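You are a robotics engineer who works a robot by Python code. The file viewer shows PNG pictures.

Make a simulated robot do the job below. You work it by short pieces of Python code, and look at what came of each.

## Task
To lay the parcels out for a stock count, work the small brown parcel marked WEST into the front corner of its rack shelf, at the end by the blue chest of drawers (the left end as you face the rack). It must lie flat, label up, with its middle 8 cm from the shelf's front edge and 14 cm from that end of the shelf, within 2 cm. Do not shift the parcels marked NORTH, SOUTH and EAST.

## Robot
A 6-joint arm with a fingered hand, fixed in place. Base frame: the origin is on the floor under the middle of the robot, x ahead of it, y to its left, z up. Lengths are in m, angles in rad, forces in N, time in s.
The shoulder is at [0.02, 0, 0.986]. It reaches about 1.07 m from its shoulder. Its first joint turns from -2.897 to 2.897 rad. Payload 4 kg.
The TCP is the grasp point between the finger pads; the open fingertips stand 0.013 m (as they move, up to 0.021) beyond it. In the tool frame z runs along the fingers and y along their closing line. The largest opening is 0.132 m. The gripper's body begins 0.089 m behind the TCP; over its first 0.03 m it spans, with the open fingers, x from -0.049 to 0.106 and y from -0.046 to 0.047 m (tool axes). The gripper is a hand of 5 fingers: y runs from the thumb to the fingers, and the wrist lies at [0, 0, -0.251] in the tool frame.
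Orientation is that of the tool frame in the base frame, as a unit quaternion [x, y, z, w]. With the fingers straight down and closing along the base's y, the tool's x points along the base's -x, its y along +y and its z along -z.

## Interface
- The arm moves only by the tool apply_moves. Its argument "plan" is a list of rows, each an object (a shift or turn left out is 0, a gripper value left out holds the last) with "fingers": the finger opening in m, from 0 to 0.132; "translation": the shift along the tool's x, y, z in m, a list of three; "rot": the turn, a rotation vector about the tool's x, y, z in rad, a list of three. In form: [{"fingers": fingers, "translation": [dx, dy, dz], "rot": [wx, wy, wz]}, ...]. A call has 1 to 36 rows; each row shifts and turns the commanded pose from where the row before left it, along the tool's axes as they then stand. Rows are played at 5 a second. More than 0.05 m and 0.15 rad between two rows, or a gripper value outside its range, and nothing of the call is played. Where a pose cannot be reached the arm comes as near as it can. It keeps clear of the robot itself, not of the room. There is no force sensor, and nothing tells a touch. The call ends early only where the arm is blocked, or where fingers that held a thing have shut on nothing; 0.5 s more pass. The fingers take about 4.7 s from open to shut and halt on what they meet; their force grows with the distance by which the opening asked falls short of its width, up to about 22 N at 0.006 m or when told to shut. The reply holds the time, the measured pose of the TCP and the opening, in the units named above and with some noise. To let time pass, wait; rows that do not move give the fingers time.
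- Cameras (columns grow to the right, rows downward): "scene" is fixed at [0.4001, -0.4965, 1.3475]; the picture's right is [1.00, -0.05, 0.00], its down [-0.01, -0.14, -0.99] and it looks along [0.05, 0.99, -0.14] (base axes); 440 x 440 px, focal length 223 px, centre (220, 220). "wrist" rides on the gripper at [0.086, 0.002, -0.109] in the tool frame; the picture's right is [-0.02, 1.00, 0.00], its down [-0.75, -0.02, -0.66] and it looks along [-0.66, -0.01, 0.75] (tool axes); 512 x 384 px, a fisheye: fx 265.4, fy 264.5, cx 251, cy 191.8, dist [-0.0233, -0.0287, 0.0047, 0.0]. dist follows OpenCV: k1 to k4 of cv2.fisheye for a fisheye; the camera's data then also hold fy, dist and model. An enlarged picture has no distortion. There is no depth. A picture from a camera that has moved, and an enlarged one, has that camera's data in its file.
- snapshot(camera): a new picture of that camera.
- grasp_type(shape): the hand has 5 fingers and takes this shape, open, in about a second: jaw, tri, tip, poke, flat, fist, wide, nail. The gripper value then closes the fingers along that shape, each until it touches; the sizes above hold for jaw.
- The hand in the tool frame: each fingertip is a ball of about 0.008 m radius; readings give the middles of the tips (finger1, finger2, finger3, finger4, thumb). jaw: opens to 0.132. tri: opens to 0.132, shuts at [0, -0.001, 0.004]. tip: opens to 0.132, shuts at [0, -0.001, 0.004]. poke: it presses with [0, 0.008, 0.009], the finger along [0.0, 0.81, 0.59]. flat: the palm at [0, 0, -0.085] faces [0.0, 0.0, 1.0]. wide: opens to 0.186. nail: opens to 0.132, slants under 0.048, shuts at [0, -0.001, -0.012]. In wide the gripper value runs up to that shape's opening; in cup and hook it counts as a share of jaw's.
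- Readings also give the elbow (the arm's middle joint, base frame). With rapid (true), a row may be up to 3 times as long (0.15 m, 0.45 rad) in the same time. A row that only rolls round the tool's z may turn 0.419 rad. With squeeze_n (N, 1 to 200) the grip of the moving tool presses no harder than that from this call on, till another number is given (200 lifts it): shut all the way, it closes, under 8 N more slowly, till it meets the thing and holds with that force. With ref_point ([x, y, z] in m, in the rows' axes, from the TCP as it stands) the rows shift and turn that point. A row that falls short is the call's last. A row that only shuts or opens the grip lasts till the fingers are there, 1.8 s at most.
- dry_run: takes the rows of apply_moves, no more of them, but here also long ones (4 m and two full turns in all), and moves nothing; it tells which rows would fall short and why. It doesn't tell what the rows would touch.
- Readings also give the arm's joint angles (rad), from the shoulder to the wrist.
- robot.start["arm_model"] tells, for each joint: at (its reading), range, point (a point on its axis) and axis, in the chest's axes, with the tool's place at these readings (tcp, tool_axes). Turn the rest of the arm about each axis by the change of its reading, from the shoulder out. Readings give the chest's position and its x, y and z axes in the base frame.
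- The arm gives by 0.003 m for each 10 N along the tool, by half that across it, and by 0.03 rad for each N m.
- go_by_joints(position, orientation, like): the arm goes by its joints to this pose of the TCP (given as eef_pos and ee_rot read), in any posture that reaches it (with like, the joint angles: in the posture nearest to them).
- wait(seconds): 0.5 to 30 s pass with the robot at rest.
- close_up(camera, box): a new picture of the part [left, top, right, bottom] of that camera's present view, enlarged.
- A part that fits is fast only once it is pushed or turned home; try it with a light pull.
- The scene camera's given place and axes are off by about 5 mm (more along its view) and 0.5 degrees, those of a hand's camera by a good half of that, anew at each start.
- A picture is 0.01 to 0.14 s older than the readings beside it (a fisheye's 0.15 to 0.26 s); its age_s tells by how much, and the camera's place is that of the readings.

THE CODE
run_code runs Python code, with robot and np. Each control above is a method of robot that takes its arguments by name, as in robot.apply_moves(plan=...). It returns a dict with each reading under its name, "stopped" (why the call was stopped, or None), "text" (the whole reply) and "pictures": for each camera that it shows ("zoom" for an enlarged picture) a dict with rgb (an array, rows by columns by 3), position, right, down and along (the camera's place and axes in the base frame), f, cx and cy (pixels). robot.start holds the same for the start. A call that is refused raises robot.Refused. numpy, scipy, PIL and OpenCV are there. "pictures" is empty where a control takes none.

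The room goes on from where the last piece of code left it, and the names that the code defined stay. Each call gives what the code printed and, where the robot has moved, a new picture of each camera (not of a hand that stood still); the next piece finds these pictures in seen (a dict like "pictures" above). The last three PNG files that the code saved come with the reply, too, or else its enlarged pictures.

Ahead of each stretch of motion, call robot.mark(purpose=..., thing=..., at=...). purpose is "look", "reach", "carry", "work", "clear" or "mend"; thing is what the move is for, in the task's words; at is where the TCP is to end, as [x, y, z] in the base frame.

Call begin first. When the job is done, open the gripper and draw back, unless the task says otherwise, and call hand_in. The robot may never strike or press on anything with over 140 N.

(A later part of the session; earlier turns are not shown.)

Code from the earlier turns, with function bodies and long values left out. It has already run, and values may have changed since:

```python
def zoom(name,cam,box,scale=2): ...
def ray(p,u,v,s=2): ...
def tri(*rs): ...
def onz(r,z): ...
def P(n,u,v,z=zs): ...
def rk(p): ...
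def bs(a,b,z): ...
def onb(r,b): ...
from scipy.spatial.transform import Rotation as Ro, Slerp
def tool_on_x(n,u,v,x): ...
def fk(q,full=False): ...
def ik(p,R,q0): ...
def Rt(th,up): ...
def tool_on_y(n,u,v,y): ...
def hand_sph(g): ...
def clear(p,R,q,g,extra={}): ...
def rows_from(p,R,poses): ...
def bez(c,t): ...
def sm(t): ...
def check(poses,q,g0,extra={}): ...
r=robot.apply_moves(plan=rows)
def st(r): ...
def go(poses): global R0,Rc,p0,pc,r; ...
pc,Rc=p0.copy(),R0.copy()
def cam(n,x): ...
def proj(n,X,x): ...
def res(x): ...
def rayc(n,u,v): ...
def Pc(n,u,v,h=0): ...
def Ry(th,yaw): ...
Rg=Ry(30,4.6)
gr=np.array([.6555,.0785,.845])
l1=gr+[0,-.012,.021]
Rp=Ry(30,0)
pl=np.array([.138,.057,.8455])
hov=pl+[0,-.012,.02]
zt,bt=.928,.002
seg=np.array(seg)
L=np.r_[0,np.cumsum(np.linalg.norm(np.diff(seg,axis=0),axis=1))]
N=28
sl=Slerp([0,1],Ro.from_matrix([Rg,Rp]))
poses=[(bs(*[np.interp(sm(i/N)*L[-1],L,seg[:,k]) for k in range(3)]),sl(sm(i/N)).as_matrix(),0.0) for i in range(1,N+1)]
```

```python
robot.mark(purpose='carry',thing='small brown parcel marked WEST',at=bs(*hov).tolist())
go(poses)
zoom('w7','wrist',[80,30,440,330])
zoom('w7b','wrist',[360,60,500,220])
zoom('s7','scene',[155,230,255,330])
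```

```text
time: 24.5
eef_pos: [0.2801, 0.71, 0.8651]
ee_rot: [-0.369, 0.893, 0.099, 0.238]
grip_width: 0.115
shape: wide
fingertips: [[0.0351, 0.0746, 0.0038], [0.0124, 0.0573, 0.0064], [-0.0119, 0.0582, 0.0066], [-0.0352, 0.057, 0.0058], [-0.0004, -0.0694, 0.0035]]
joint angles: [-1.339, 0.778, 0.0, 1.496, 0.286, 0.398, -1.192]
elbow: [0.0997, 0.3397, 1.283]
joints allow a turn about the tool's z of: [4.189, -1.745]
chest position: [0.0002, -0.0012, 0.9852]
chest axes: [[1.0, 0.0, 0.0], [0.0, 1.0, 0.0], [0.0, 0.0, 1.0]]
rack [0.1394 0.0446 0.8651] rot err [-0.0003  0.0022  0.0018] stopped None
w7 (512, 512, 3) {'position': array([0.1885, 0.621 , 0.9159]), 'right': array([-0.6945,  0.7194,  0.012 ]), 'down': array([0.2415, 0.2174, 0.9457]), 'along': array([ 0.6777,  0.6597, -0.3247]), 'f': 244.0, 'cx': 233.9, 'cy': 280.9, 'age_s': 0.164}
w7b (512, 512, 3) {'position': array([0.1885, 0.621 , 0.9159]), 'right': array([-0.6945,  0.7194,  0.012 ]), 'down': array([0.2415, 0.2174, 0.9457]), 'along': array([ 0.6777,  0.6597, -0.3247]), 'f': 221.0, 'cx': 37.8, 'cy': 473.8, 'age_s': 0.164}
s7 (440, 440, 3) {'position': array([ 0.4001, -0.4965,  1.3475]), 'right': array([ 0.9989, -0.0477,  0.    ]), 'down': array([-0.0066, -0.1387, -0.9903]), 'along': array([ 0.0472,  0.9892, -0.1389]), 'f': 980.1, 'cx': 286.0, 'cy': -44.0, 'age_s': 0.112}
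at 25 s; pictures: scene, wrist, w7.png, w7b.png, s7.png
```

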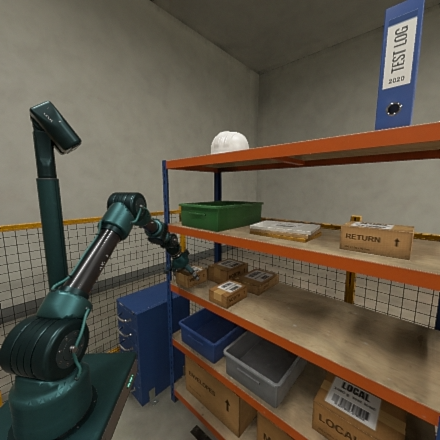

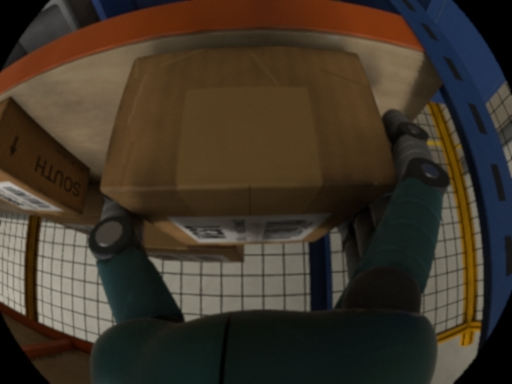

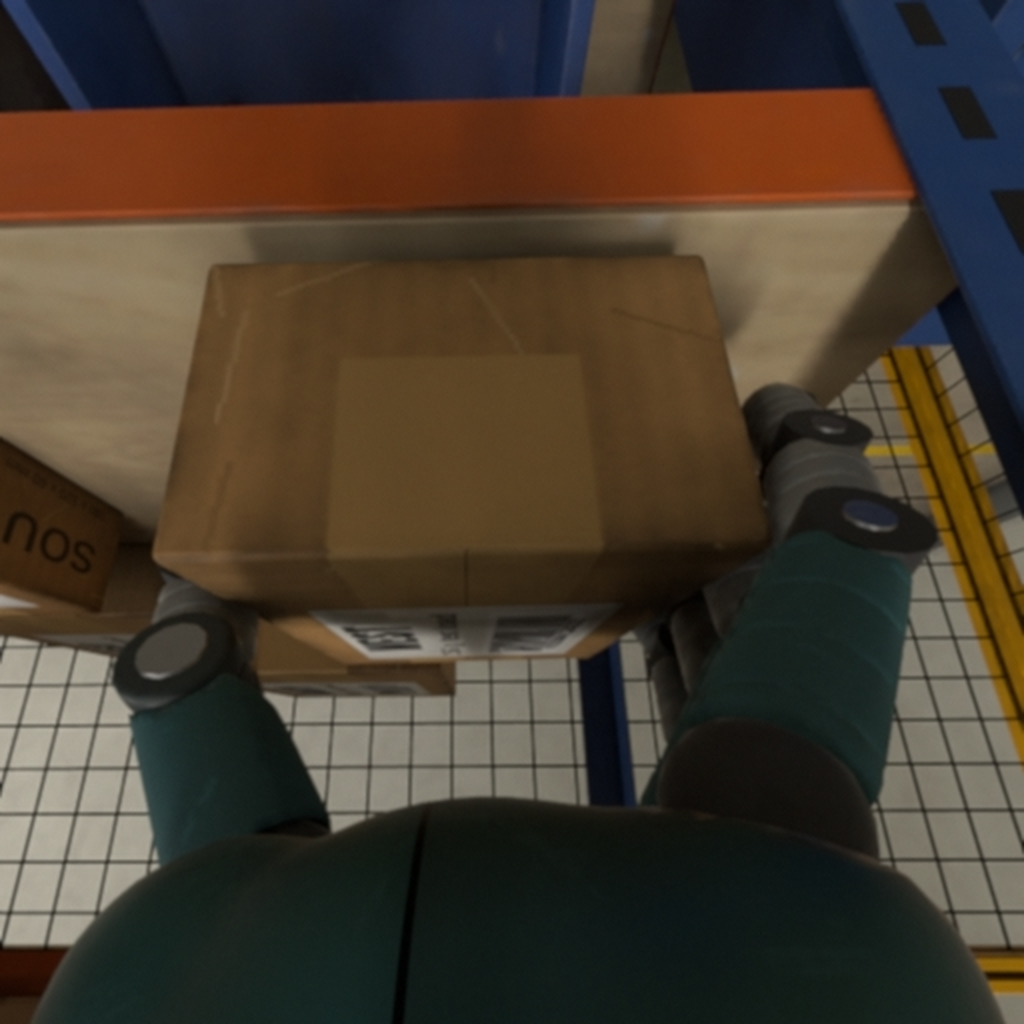

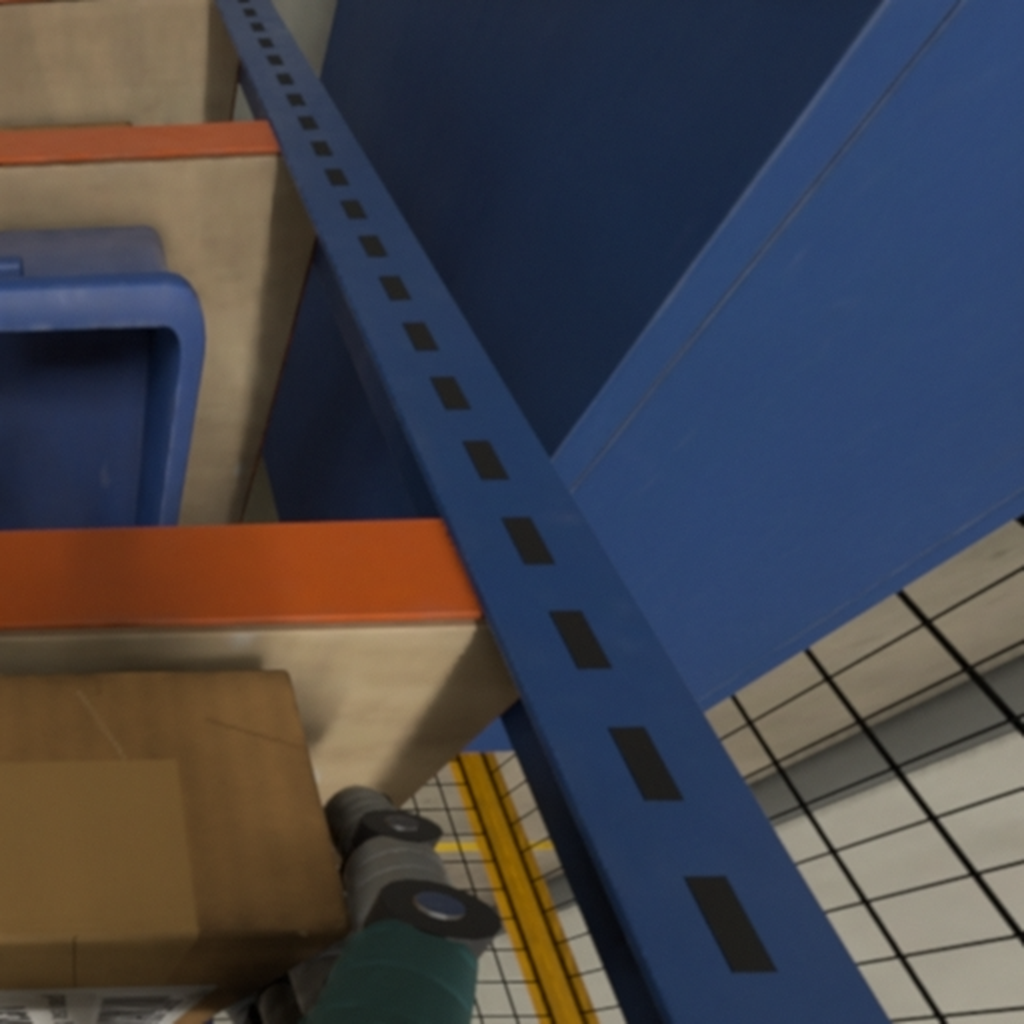

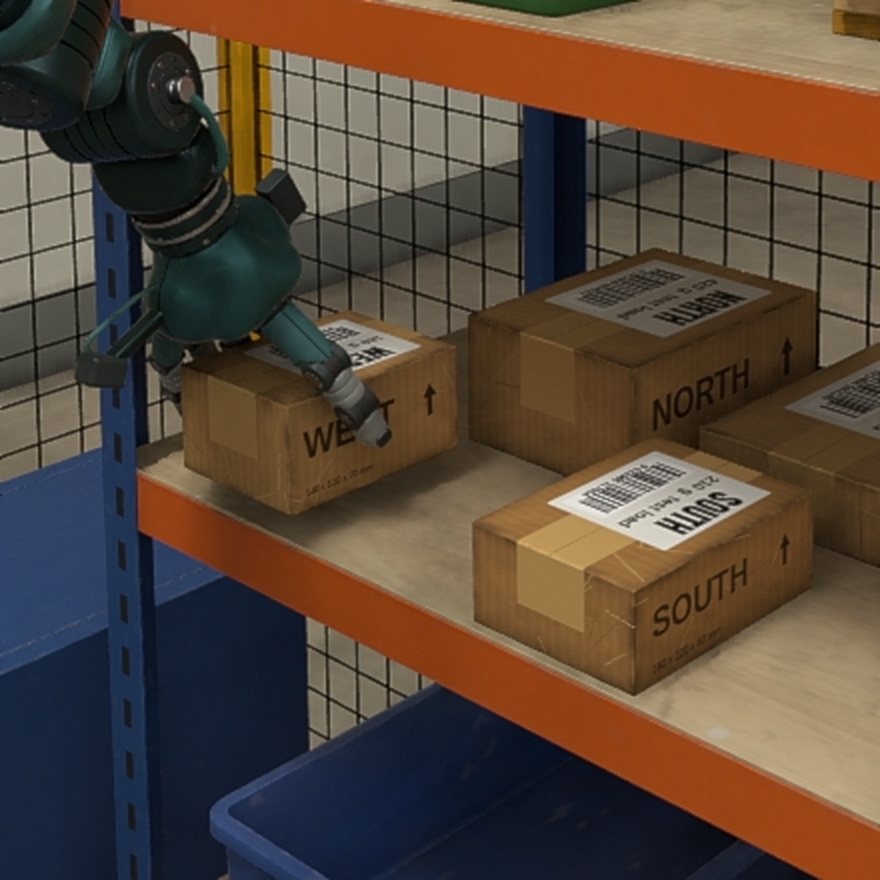

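```python
print('front',[Pc('w7',*a) for a in[(0,220),(460,209),(912,200)]])
print('left',[Pc('w7',*a) for a in[(958,288),(826,405)]])
for nm,rs in dict(flb=[('w7',702,255),('s7',185,467)],frb=[('w7',210,265),('s7',287,515)],frt=[('w7',152,556),('s7',287,405)],flt=[('w7',771,545),('s7',182,366)]).items():
    x,e=tri(*[rayc(*a) for a in rs]);print(nm,rk(x),e)
print([Pc('w7',*a,.0197) for a in[(702,255),(210,265)]])
```

```text
front [array([0.2526, 0.001 , 0.797 ]), array([0.1416, 0.0007, 0.797 ]), array([0.0331, 0.0008, 0.797 ])]
left [array([-0.0021,  0.0264,  0.797 ]), array([-0.0011,  0.0806,  0.797 ])]
flb [ 0.089  -0.0033  0.8182] [0.0, 0.0]
frb [ 0.1946 -0.0063  0.8207] [0.0007, 0.0007]
frt [ 0.1943 -0.0056  0.8879] [0.0013, 0.0013]
flt [ 0.0889 -0.0036  0.8859] [0.0001, 0.0001]
[array([ 0.0882, -0.002 ,  0.8167]), array([ 0.1973, -0.0021,  0.8167])]
at 25 s; pictures: none, as the robot has not moved
```

```python
pl=np.array([.1355,.0585,.8448])
robot.mark(purpose='carry',thing='small brown parcel marked WEST',at=bs(*pl).tolist())
go([(bs(*bez([hov,[.1355,.0575,.856],pl],sm(i/6))),Rp,0.0) for i in range(1,7)])
if r['stopped'] is None:
    robot.mark(purpose='clear',thing='small brown parcel marked WEST',at=bs(*pl).tolist())
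    go([(pc,Rc,.148)])
zoom('w8','wrist',[80,30,440,330])
zoom('s8','scene',[155,230,255,330])
end=np.array([.16,-.09,.955])
poses=[(bs(*bez([pl,[.1355,.032,.90],[.138,-.02,.94],end],sm(i/9))),Rp,.148) for i in range(1,10)]
check(poses,r['joint angles'],.148)
```

```text
time: 26.0
eef_pos: [0.2887, 0.7212, 0.8454]
ee_rot: [-0.369, 0.893, 0.1, 0.238]
grip_width: 0.1149
shape: wide
fingertips: [[0.035, 0.0741, 0.0039], [0.0124, 0.0573, 0.0064], [-0.0119, 0.0582, 0.0066], [-0.0352, 0.057, 0.0058], [-0.0004, -0.0694, 0.0035]]
joint angles: [-1.328, 0.827, 0.0, 1.454, 0.279, 0.387, -1.194]
elbow: [0.1084, 0.3538, 1.2654]
joints allow a turn about the tool's z of: [4.189, -1.745]
chest position: [0.0002, -0.0012, 0.9852]
chest axes: [[1.0, 0.0, 0.0], [0.0, 1.0, 0.0], [0.0, 0.0, 1.0]]
rack [0.1376 0.0586 0.8454] rot err [-0.0021  0.0014  0.0023] stopped None
time: 27.9
eef_pos: [0.2876, 0.7218, 0.8452]
ee_rot: [-0.369, 0.893, 0.099, 0.238]
grip_width: 0.1469
shape: wide
fingertips: [[0.0344, 0.083, 0.0], [0.0125, 0.0819, -0.0001], [-0.0122, 0.082, 0.0014], [-0.0349, 0.0819, 0.001], [0.0002, -0.0853, -0.0024]]
joint angles: [-1.33, 0.829, 0.0, 1.454, 0.283, 0.387, -1.196]
elbow: [0.1043, 0.3515, 1.2629]
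joints allow a turn about the tool's z of: [4.189, -1.745]
chest position: [0.0002, -0.0012, 0.9852]
chest axes: [[1.0, 0.0, 0.0], [0.0, 1.0, 0.0], [0.0, 0.0, 1.0]]
rack [0.1364 0.0583 0.8452] rot err [-0.0003  0.0022  0.0018] stopped None
w8 (512, 512, 3) {'position': array([0.1966, 0.6321, 0.8955]), 'right': array([-0.694 ,  0.72  ,  0.0112]), 'down': array([0.2411, 0.2178, 0.9458]), 'along': array([ 0.6785,  0.659 , -0.3247]), 'f': 244.0, 'cx': 233.9, 'cy': 280.9, 'age_s': 0.16}
s8 (440, 440, 3) {'position': array([ 0.4001, -0.4965,  1.3475]), 'right': array([ 0.9989, -0.0477,  0.    ]), 'down': array([-0.0066, -0.1387, -0.9903]), 'along': array([ 0.0472,  0.9892, -0.1389]), 'f': 980.1, 'cx': 286.0, 'cy': -44.0, 'age_s': 0.141}
[0.1355 0.0557 0.8504] [-1.3349  0.819   0.      1.4563  0.2867  0.3938 -1.1957] 0.0 [('post', 0.012), ('shelf', 0.021)]
[0.1357 0.0473 0.865 ] [-1.3421  0.7866  0.      1.4787  0.2915  0.4047 -1.194 ] 0.0 [('post', 0.012), ('shelf', 0.036)]
[0.1363 0.0329 0.8845] [-1.3542  0.7384  0.      1.5174  0.2988  0.4161 -1.189 ] 0.0 [('post', 0.012), ('beam', 0.041)]
[0.138  0.0126 0.9052] [-1.3707  0.679   0.      1.5729  0.3077  0.4229 -1.1794] 0.0 [('post', 0.014), ('beam', 0.042)]
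[ 0.1414 -0.0124  0.9239] [-1.3904  0.614   0.      1.6424  0.3171  0.4224 -1.1649] 0.0 [('post', 0.017), ('beam', 0.03)]
[ 0.1465 -0.0393  0.9385] [-1.4112  0.55    0.      1.719   0.3257  0.4147 -1.1468] 0.0 [('post', 0.023), ('beam', 0.043)]
[ 0.1526 -0.0644  0.9481] [-1.4301  0.4944  0.      1.7915  0.3327  0.4027 -1.1281] 0.0 [('post', 0.036), ('beam', 0.059)]
[ 0.1578 -0.0829  0.9534] [-1.444   0.4553  0.      1.8457  0.3374  0.3914 -1.1133] 0.0 [('post', 0.051), ('beam', 0.075)]
[ 0.16  -0.09   0.955] [-1.4494  0.4406  0.      1.8668  0.3391  0.3866 -1.1074] 0.0 [('post', 0.058), ('beam', 0.081)]
at 28 s; pictures: scene, wrist, w8.png, s8.png
```

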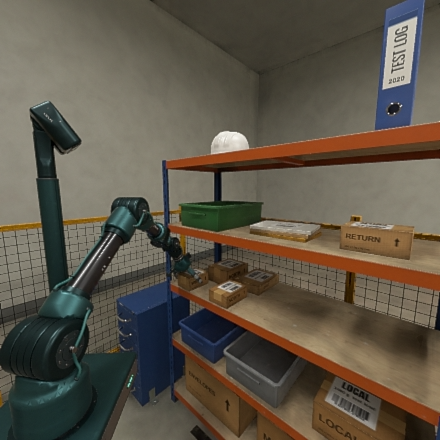

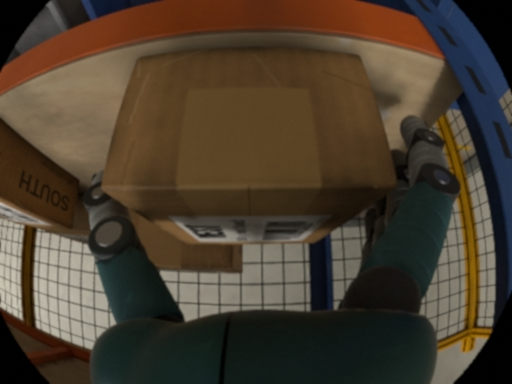

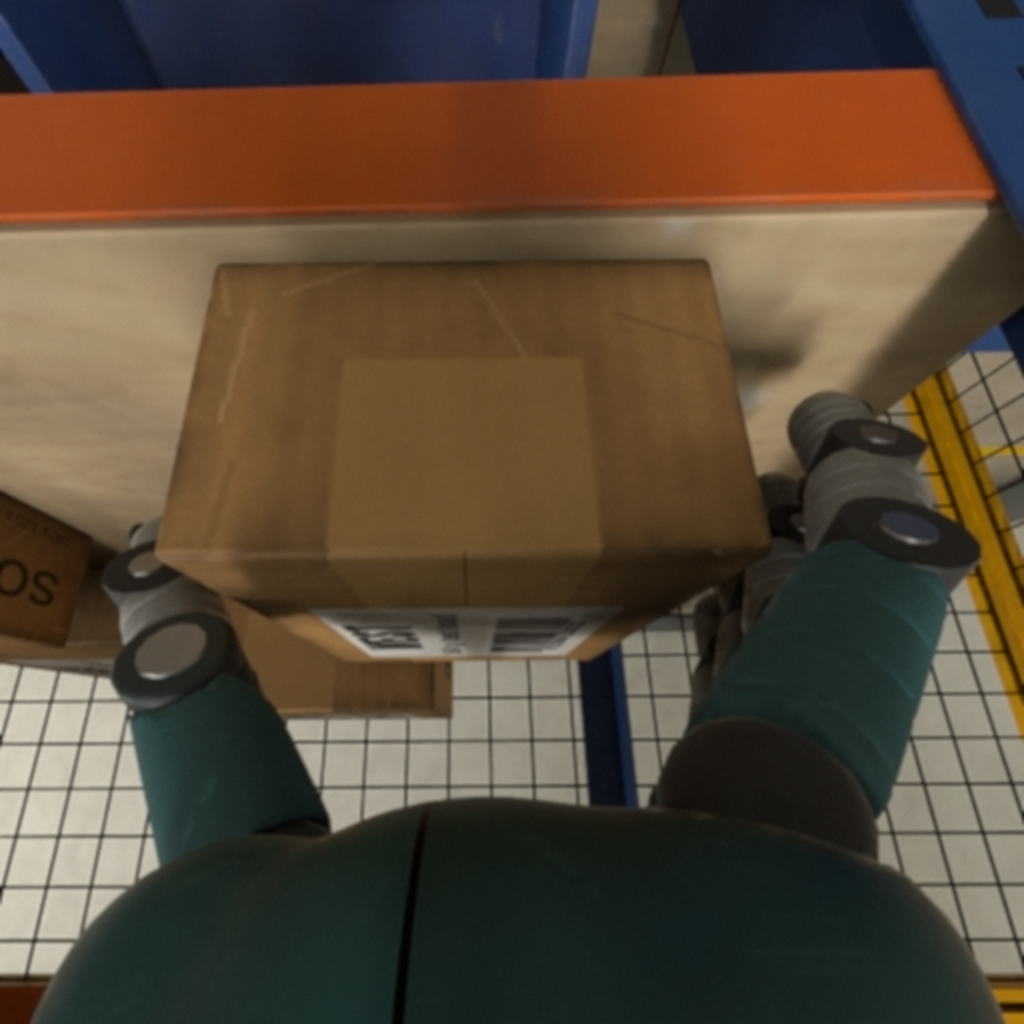

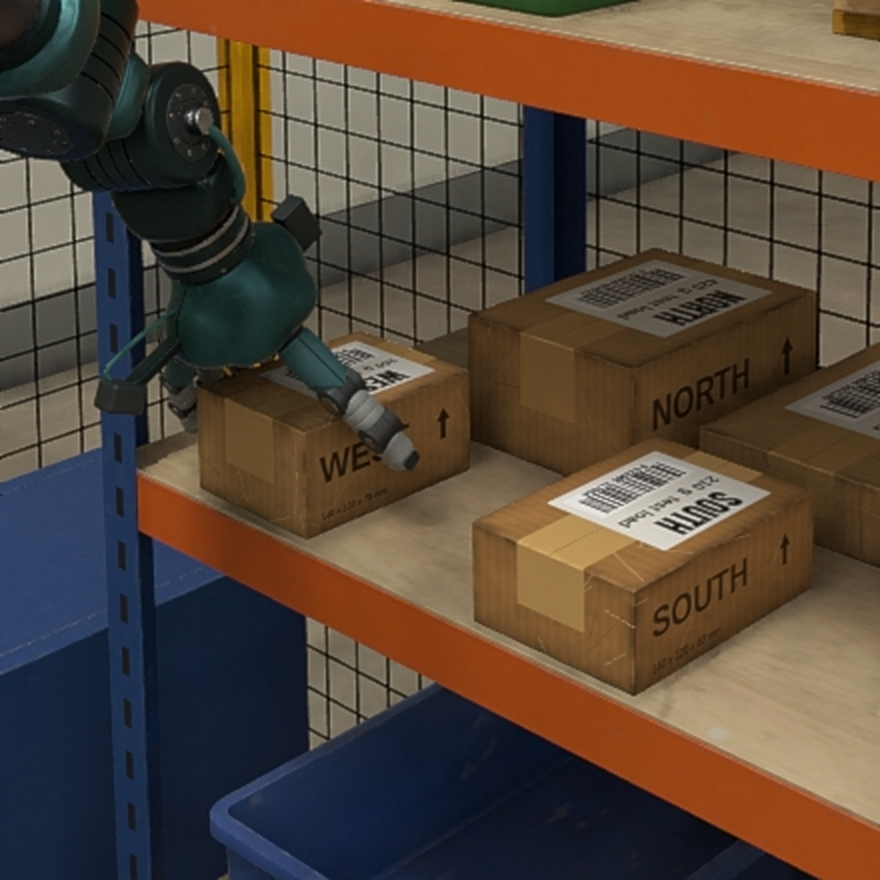

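```python
print('box',[Pc('w8',*a) for a in[(708,260),(217,265)]],'front',Pc('w8',460,212),'left',[Pc('w8',*a) for a in[(1020,309),(884,411)]])
robot.mark(purpose='clear',thing='small brown parcel marked WEST',at=bs(*end).tolist())
go(poses)
zoom('w9','wrist',[120,20,440,260])
zoom('s9','scene',[155,230,255,330])
zoom('s_grp2','scene',[200,250,280,330])
```

```text
box [array([0.0847, 0.0122, 0.797 ]), array([0.1935, 0.0109, 0.797 ])] front [0.1396 0.0004 0.797 ] left [array([-0.0011,  0.0278,  0.797 ]), array([-0.0002,  0.0697,  0.797 ])]
time: 30.1
eef_pos: [0.2007, 0.5995, 0.955]
ee_rot: [-0.369, 0.893, 0.099, 0.238]
grip_width: 0.1465
shape: wide
fingertips: [[0.036, 0.0822, 0.0003], [0.0125, 0.0819, -0.0001], [-0.0122, 0.082, 0.0014], [-0.0349, 0.0819, 0.001], [0.0, -0.0841, -0.0023]]
joint angles: [-1.447, 0.44, 0.0, 1.871, 0.337, 0.382, -1.107]
elbow: [0.0458, 0.2277, 1.3796]
joints allow a turn about the tool's z of: [4.014, -1.745]
chest position: [0.0002, -0.0012, 0.9852]
chest axes: [[1.0, 0.0, 0.0], [0.0, 1.0, 0.0], [0.0, 0.0, 1.0]]
rack [ 0.1614 -0.0897  0.955 ] rot err [-0.0003  0.0022  0.0018] stopped None
w9 (512, 512, 3) {'position': array([0.109 , 0.5105, 1.005 ]), 'right': array([-0.6952,  0.7187,  0.0123]), 'down': array([0.239 , 0.215 , 0.9469]), 'along': array([ 0.6779,  0.6612, -0.3213]), 'f': 275.1, 'cx': 185.5, 'cy': 358.7, 'age_s': 0.19}
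s9 (440, 440, 3) {'position': array([ 0.4001, -0.4965,  1.3475]), 'right': array([ 0.9989, -0.0477,  0.    ]), 'down': array([-0.0066, -0.1387, -0.9903]), 'along': array([ 0.0472,  0.9892, -0.1389]), 'f': 980.1, 'cx': 286.0, 'cy': -44.0, 'age_s': 0.138}
s_grp2 (440, 440, 3) {'position': array([ 0.4001, -0.4965,  1.3475]), 'right': array([ 0.9989, -0.0477,  0.    ]), 'down': array([-0.0066, -0.1387, -0.9903]), 'along': array([ 0.0472,  0.9892, -0.1389]), 'f': 1225.2, 'cx': 110.0, 'cy': -165.0, 'age_s': 0.138}
at 30 s; pictures: scene, wrist, w9.png, s9.png, s_grp2.png
```

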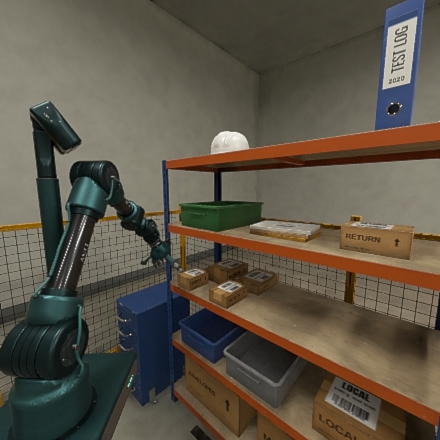

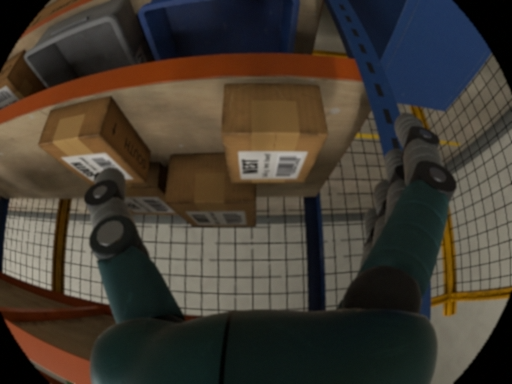

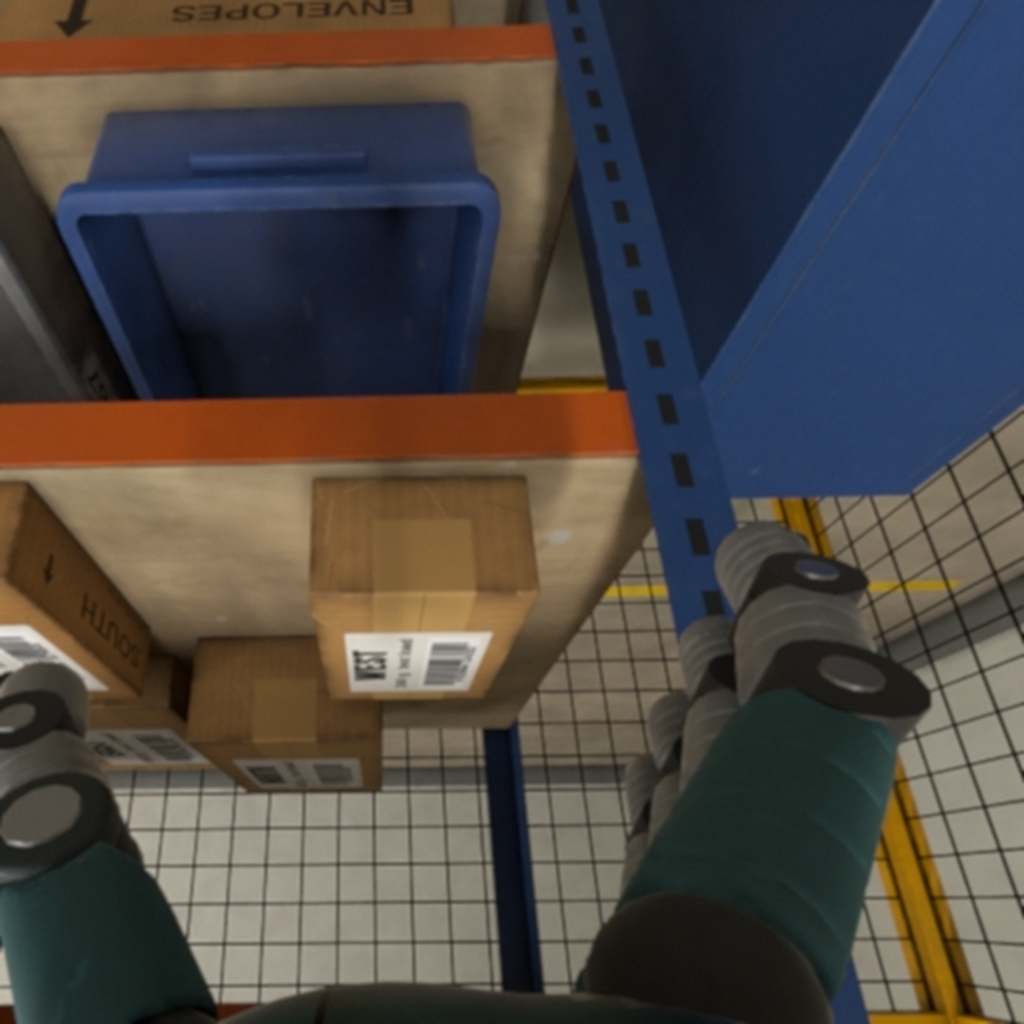

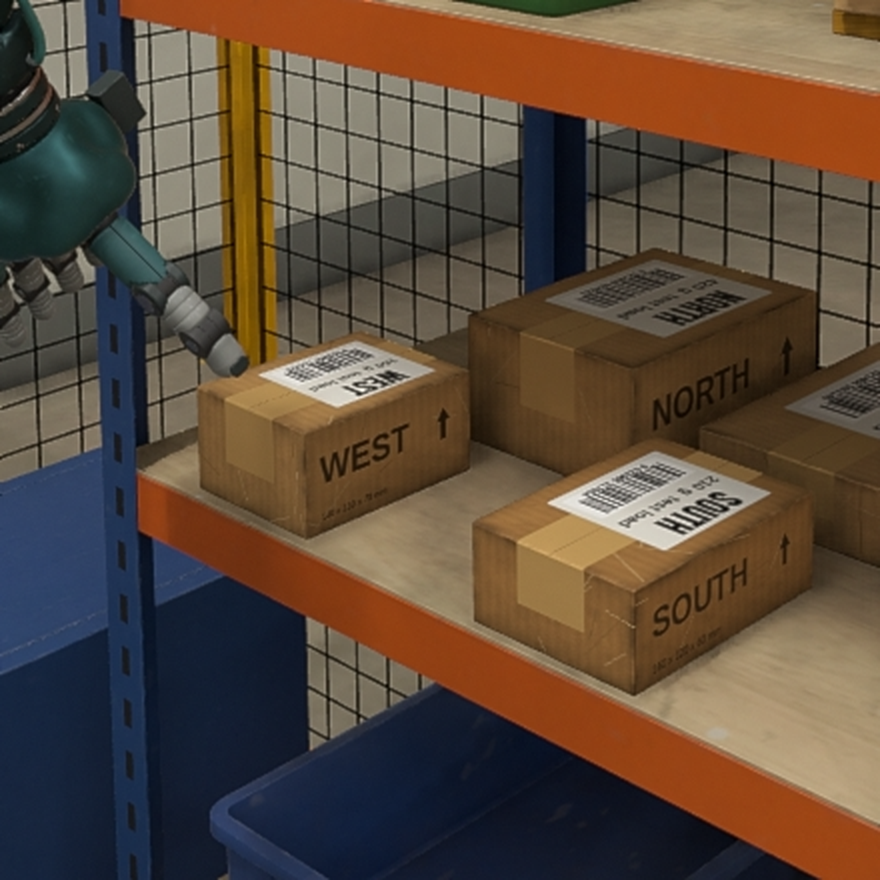

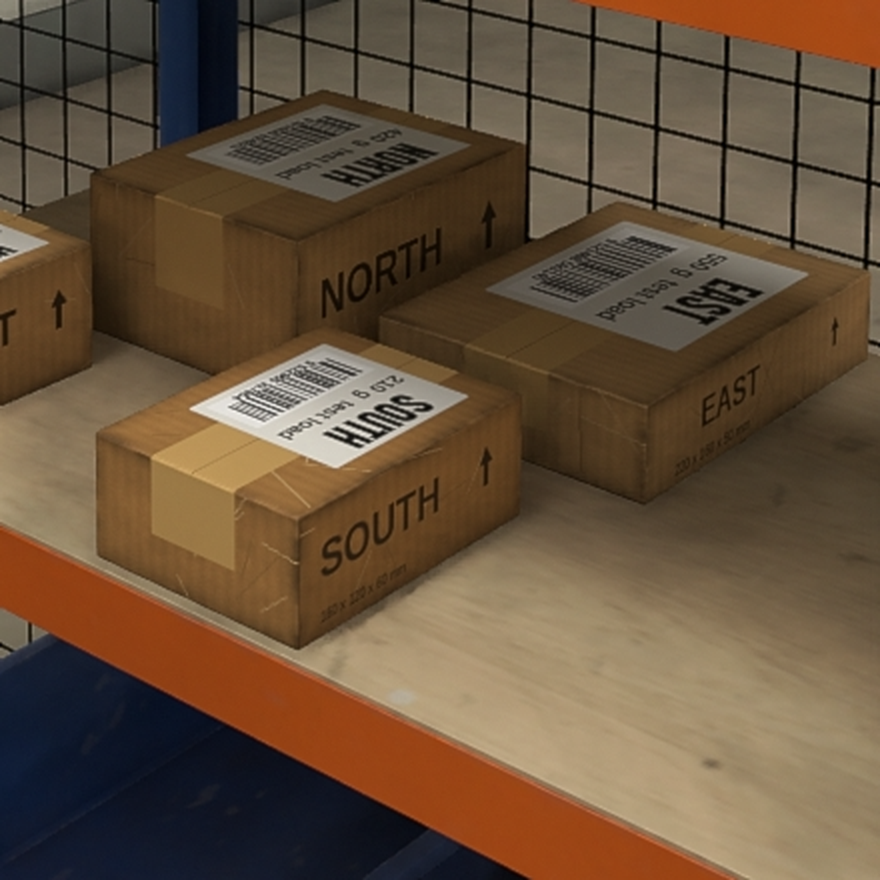

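```python
cw=np.mean([Pc('w9',*a,.07) for a in[(310,594),(539,591),(484,698),(331,699)]],0)
cs=np.mean([Pc('s9',*a,.07) for a in[(197,388),(303,427),(468,369),(362,332)]],0)
fe=Pc('w9',420,460)[1];le=np.mean([Pc('w9',*a)[0] for a in[(651,528),(516,726)]])
print('wrist: from end',cw[0]-le,'from front',cw[1]-fe)
print('scene: from end',cs[0]-le,'from front',cs[1]-fe)
```

```text
wrist: from end 0.14890717016047314 from front 0.0790470520353356
scene: from end 0.15017390126495098 from front 0.08009889331621314
at 30 s; pictures: none, as the robot has not moved
```

```python
print(cw,cs)
print([Pc('w9',*a) for a in[(651,528),(604,597),(560,660),(516,726)]])
print('flb',Pc('w9',526,476),'NORTH flb',Pc('s9',469,439),'spot1',Pc('w9',558,537))
zoom('w10','wrist',[280,50,400,210])
```

```text
[0.1369 0.0797 0.867 ] [0.1382 0.0808 0.867 ]
[array([-0.0048,  0.0573,  0.797 ]), array([-0.0077,  0.1353,  0.797 ]), array([-0.0108,  0.2455,  0.797 ]), array([-0.0192,  0.4459,  0.797 ])]
flb [0.0809 0.013  0.797 ] NORTH flb [0.1562 0.1864 0.797 ] spot1 [0.0482 0.0641 0.797 ]
w10 (512, 512, 3) {'position': array([0.109 , 0.5105, 1.005 ]), 'right': array([-0.6952,  0.7187,  0.0123]), 'down': array([0.239 , 0.215 , 0.9469]), 'along': array([ 0.6779,  0.6612, -0.3213]), 'f': 653.0, 'cx': -21.4, 'cy': 460.7, 'age_s': 0.19}
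at 30 s; pictures: w10.png
```

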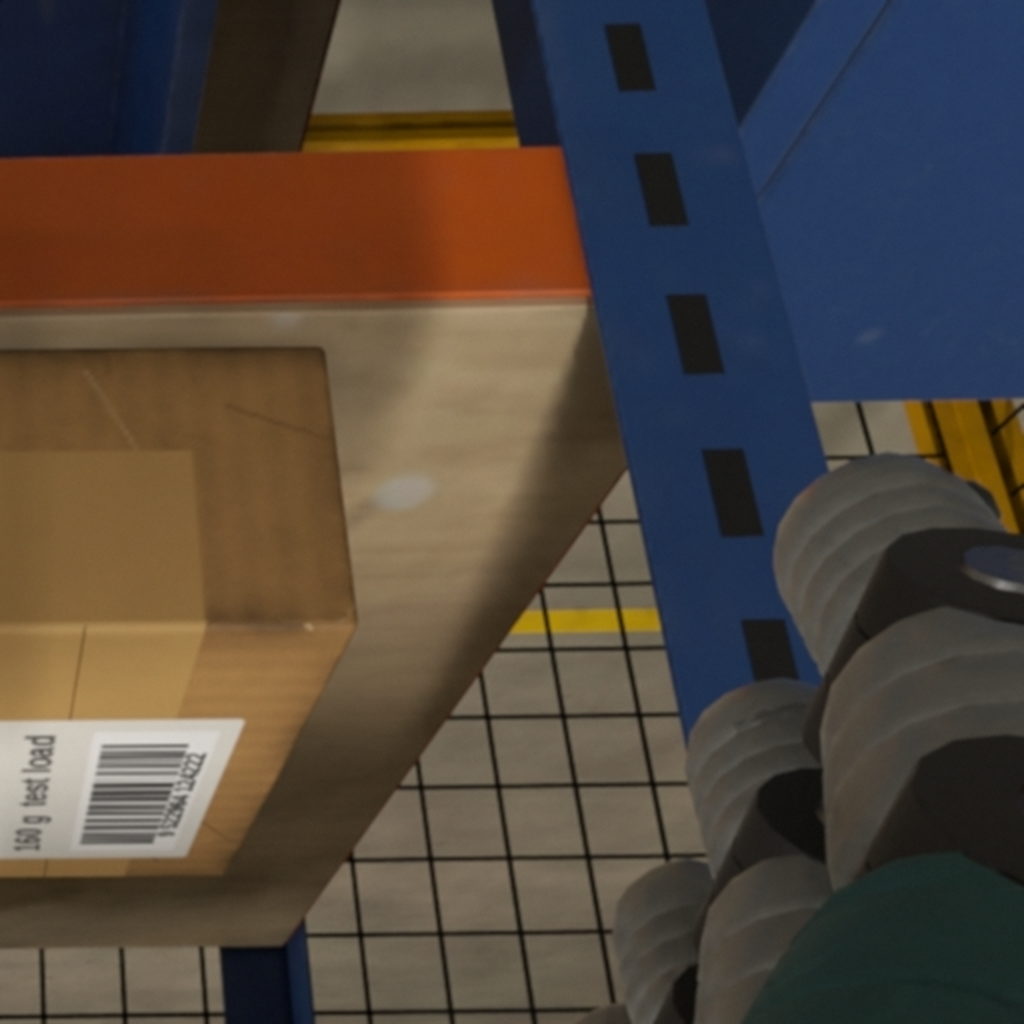

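Request:
hand_in()

```text
Handed in.
```

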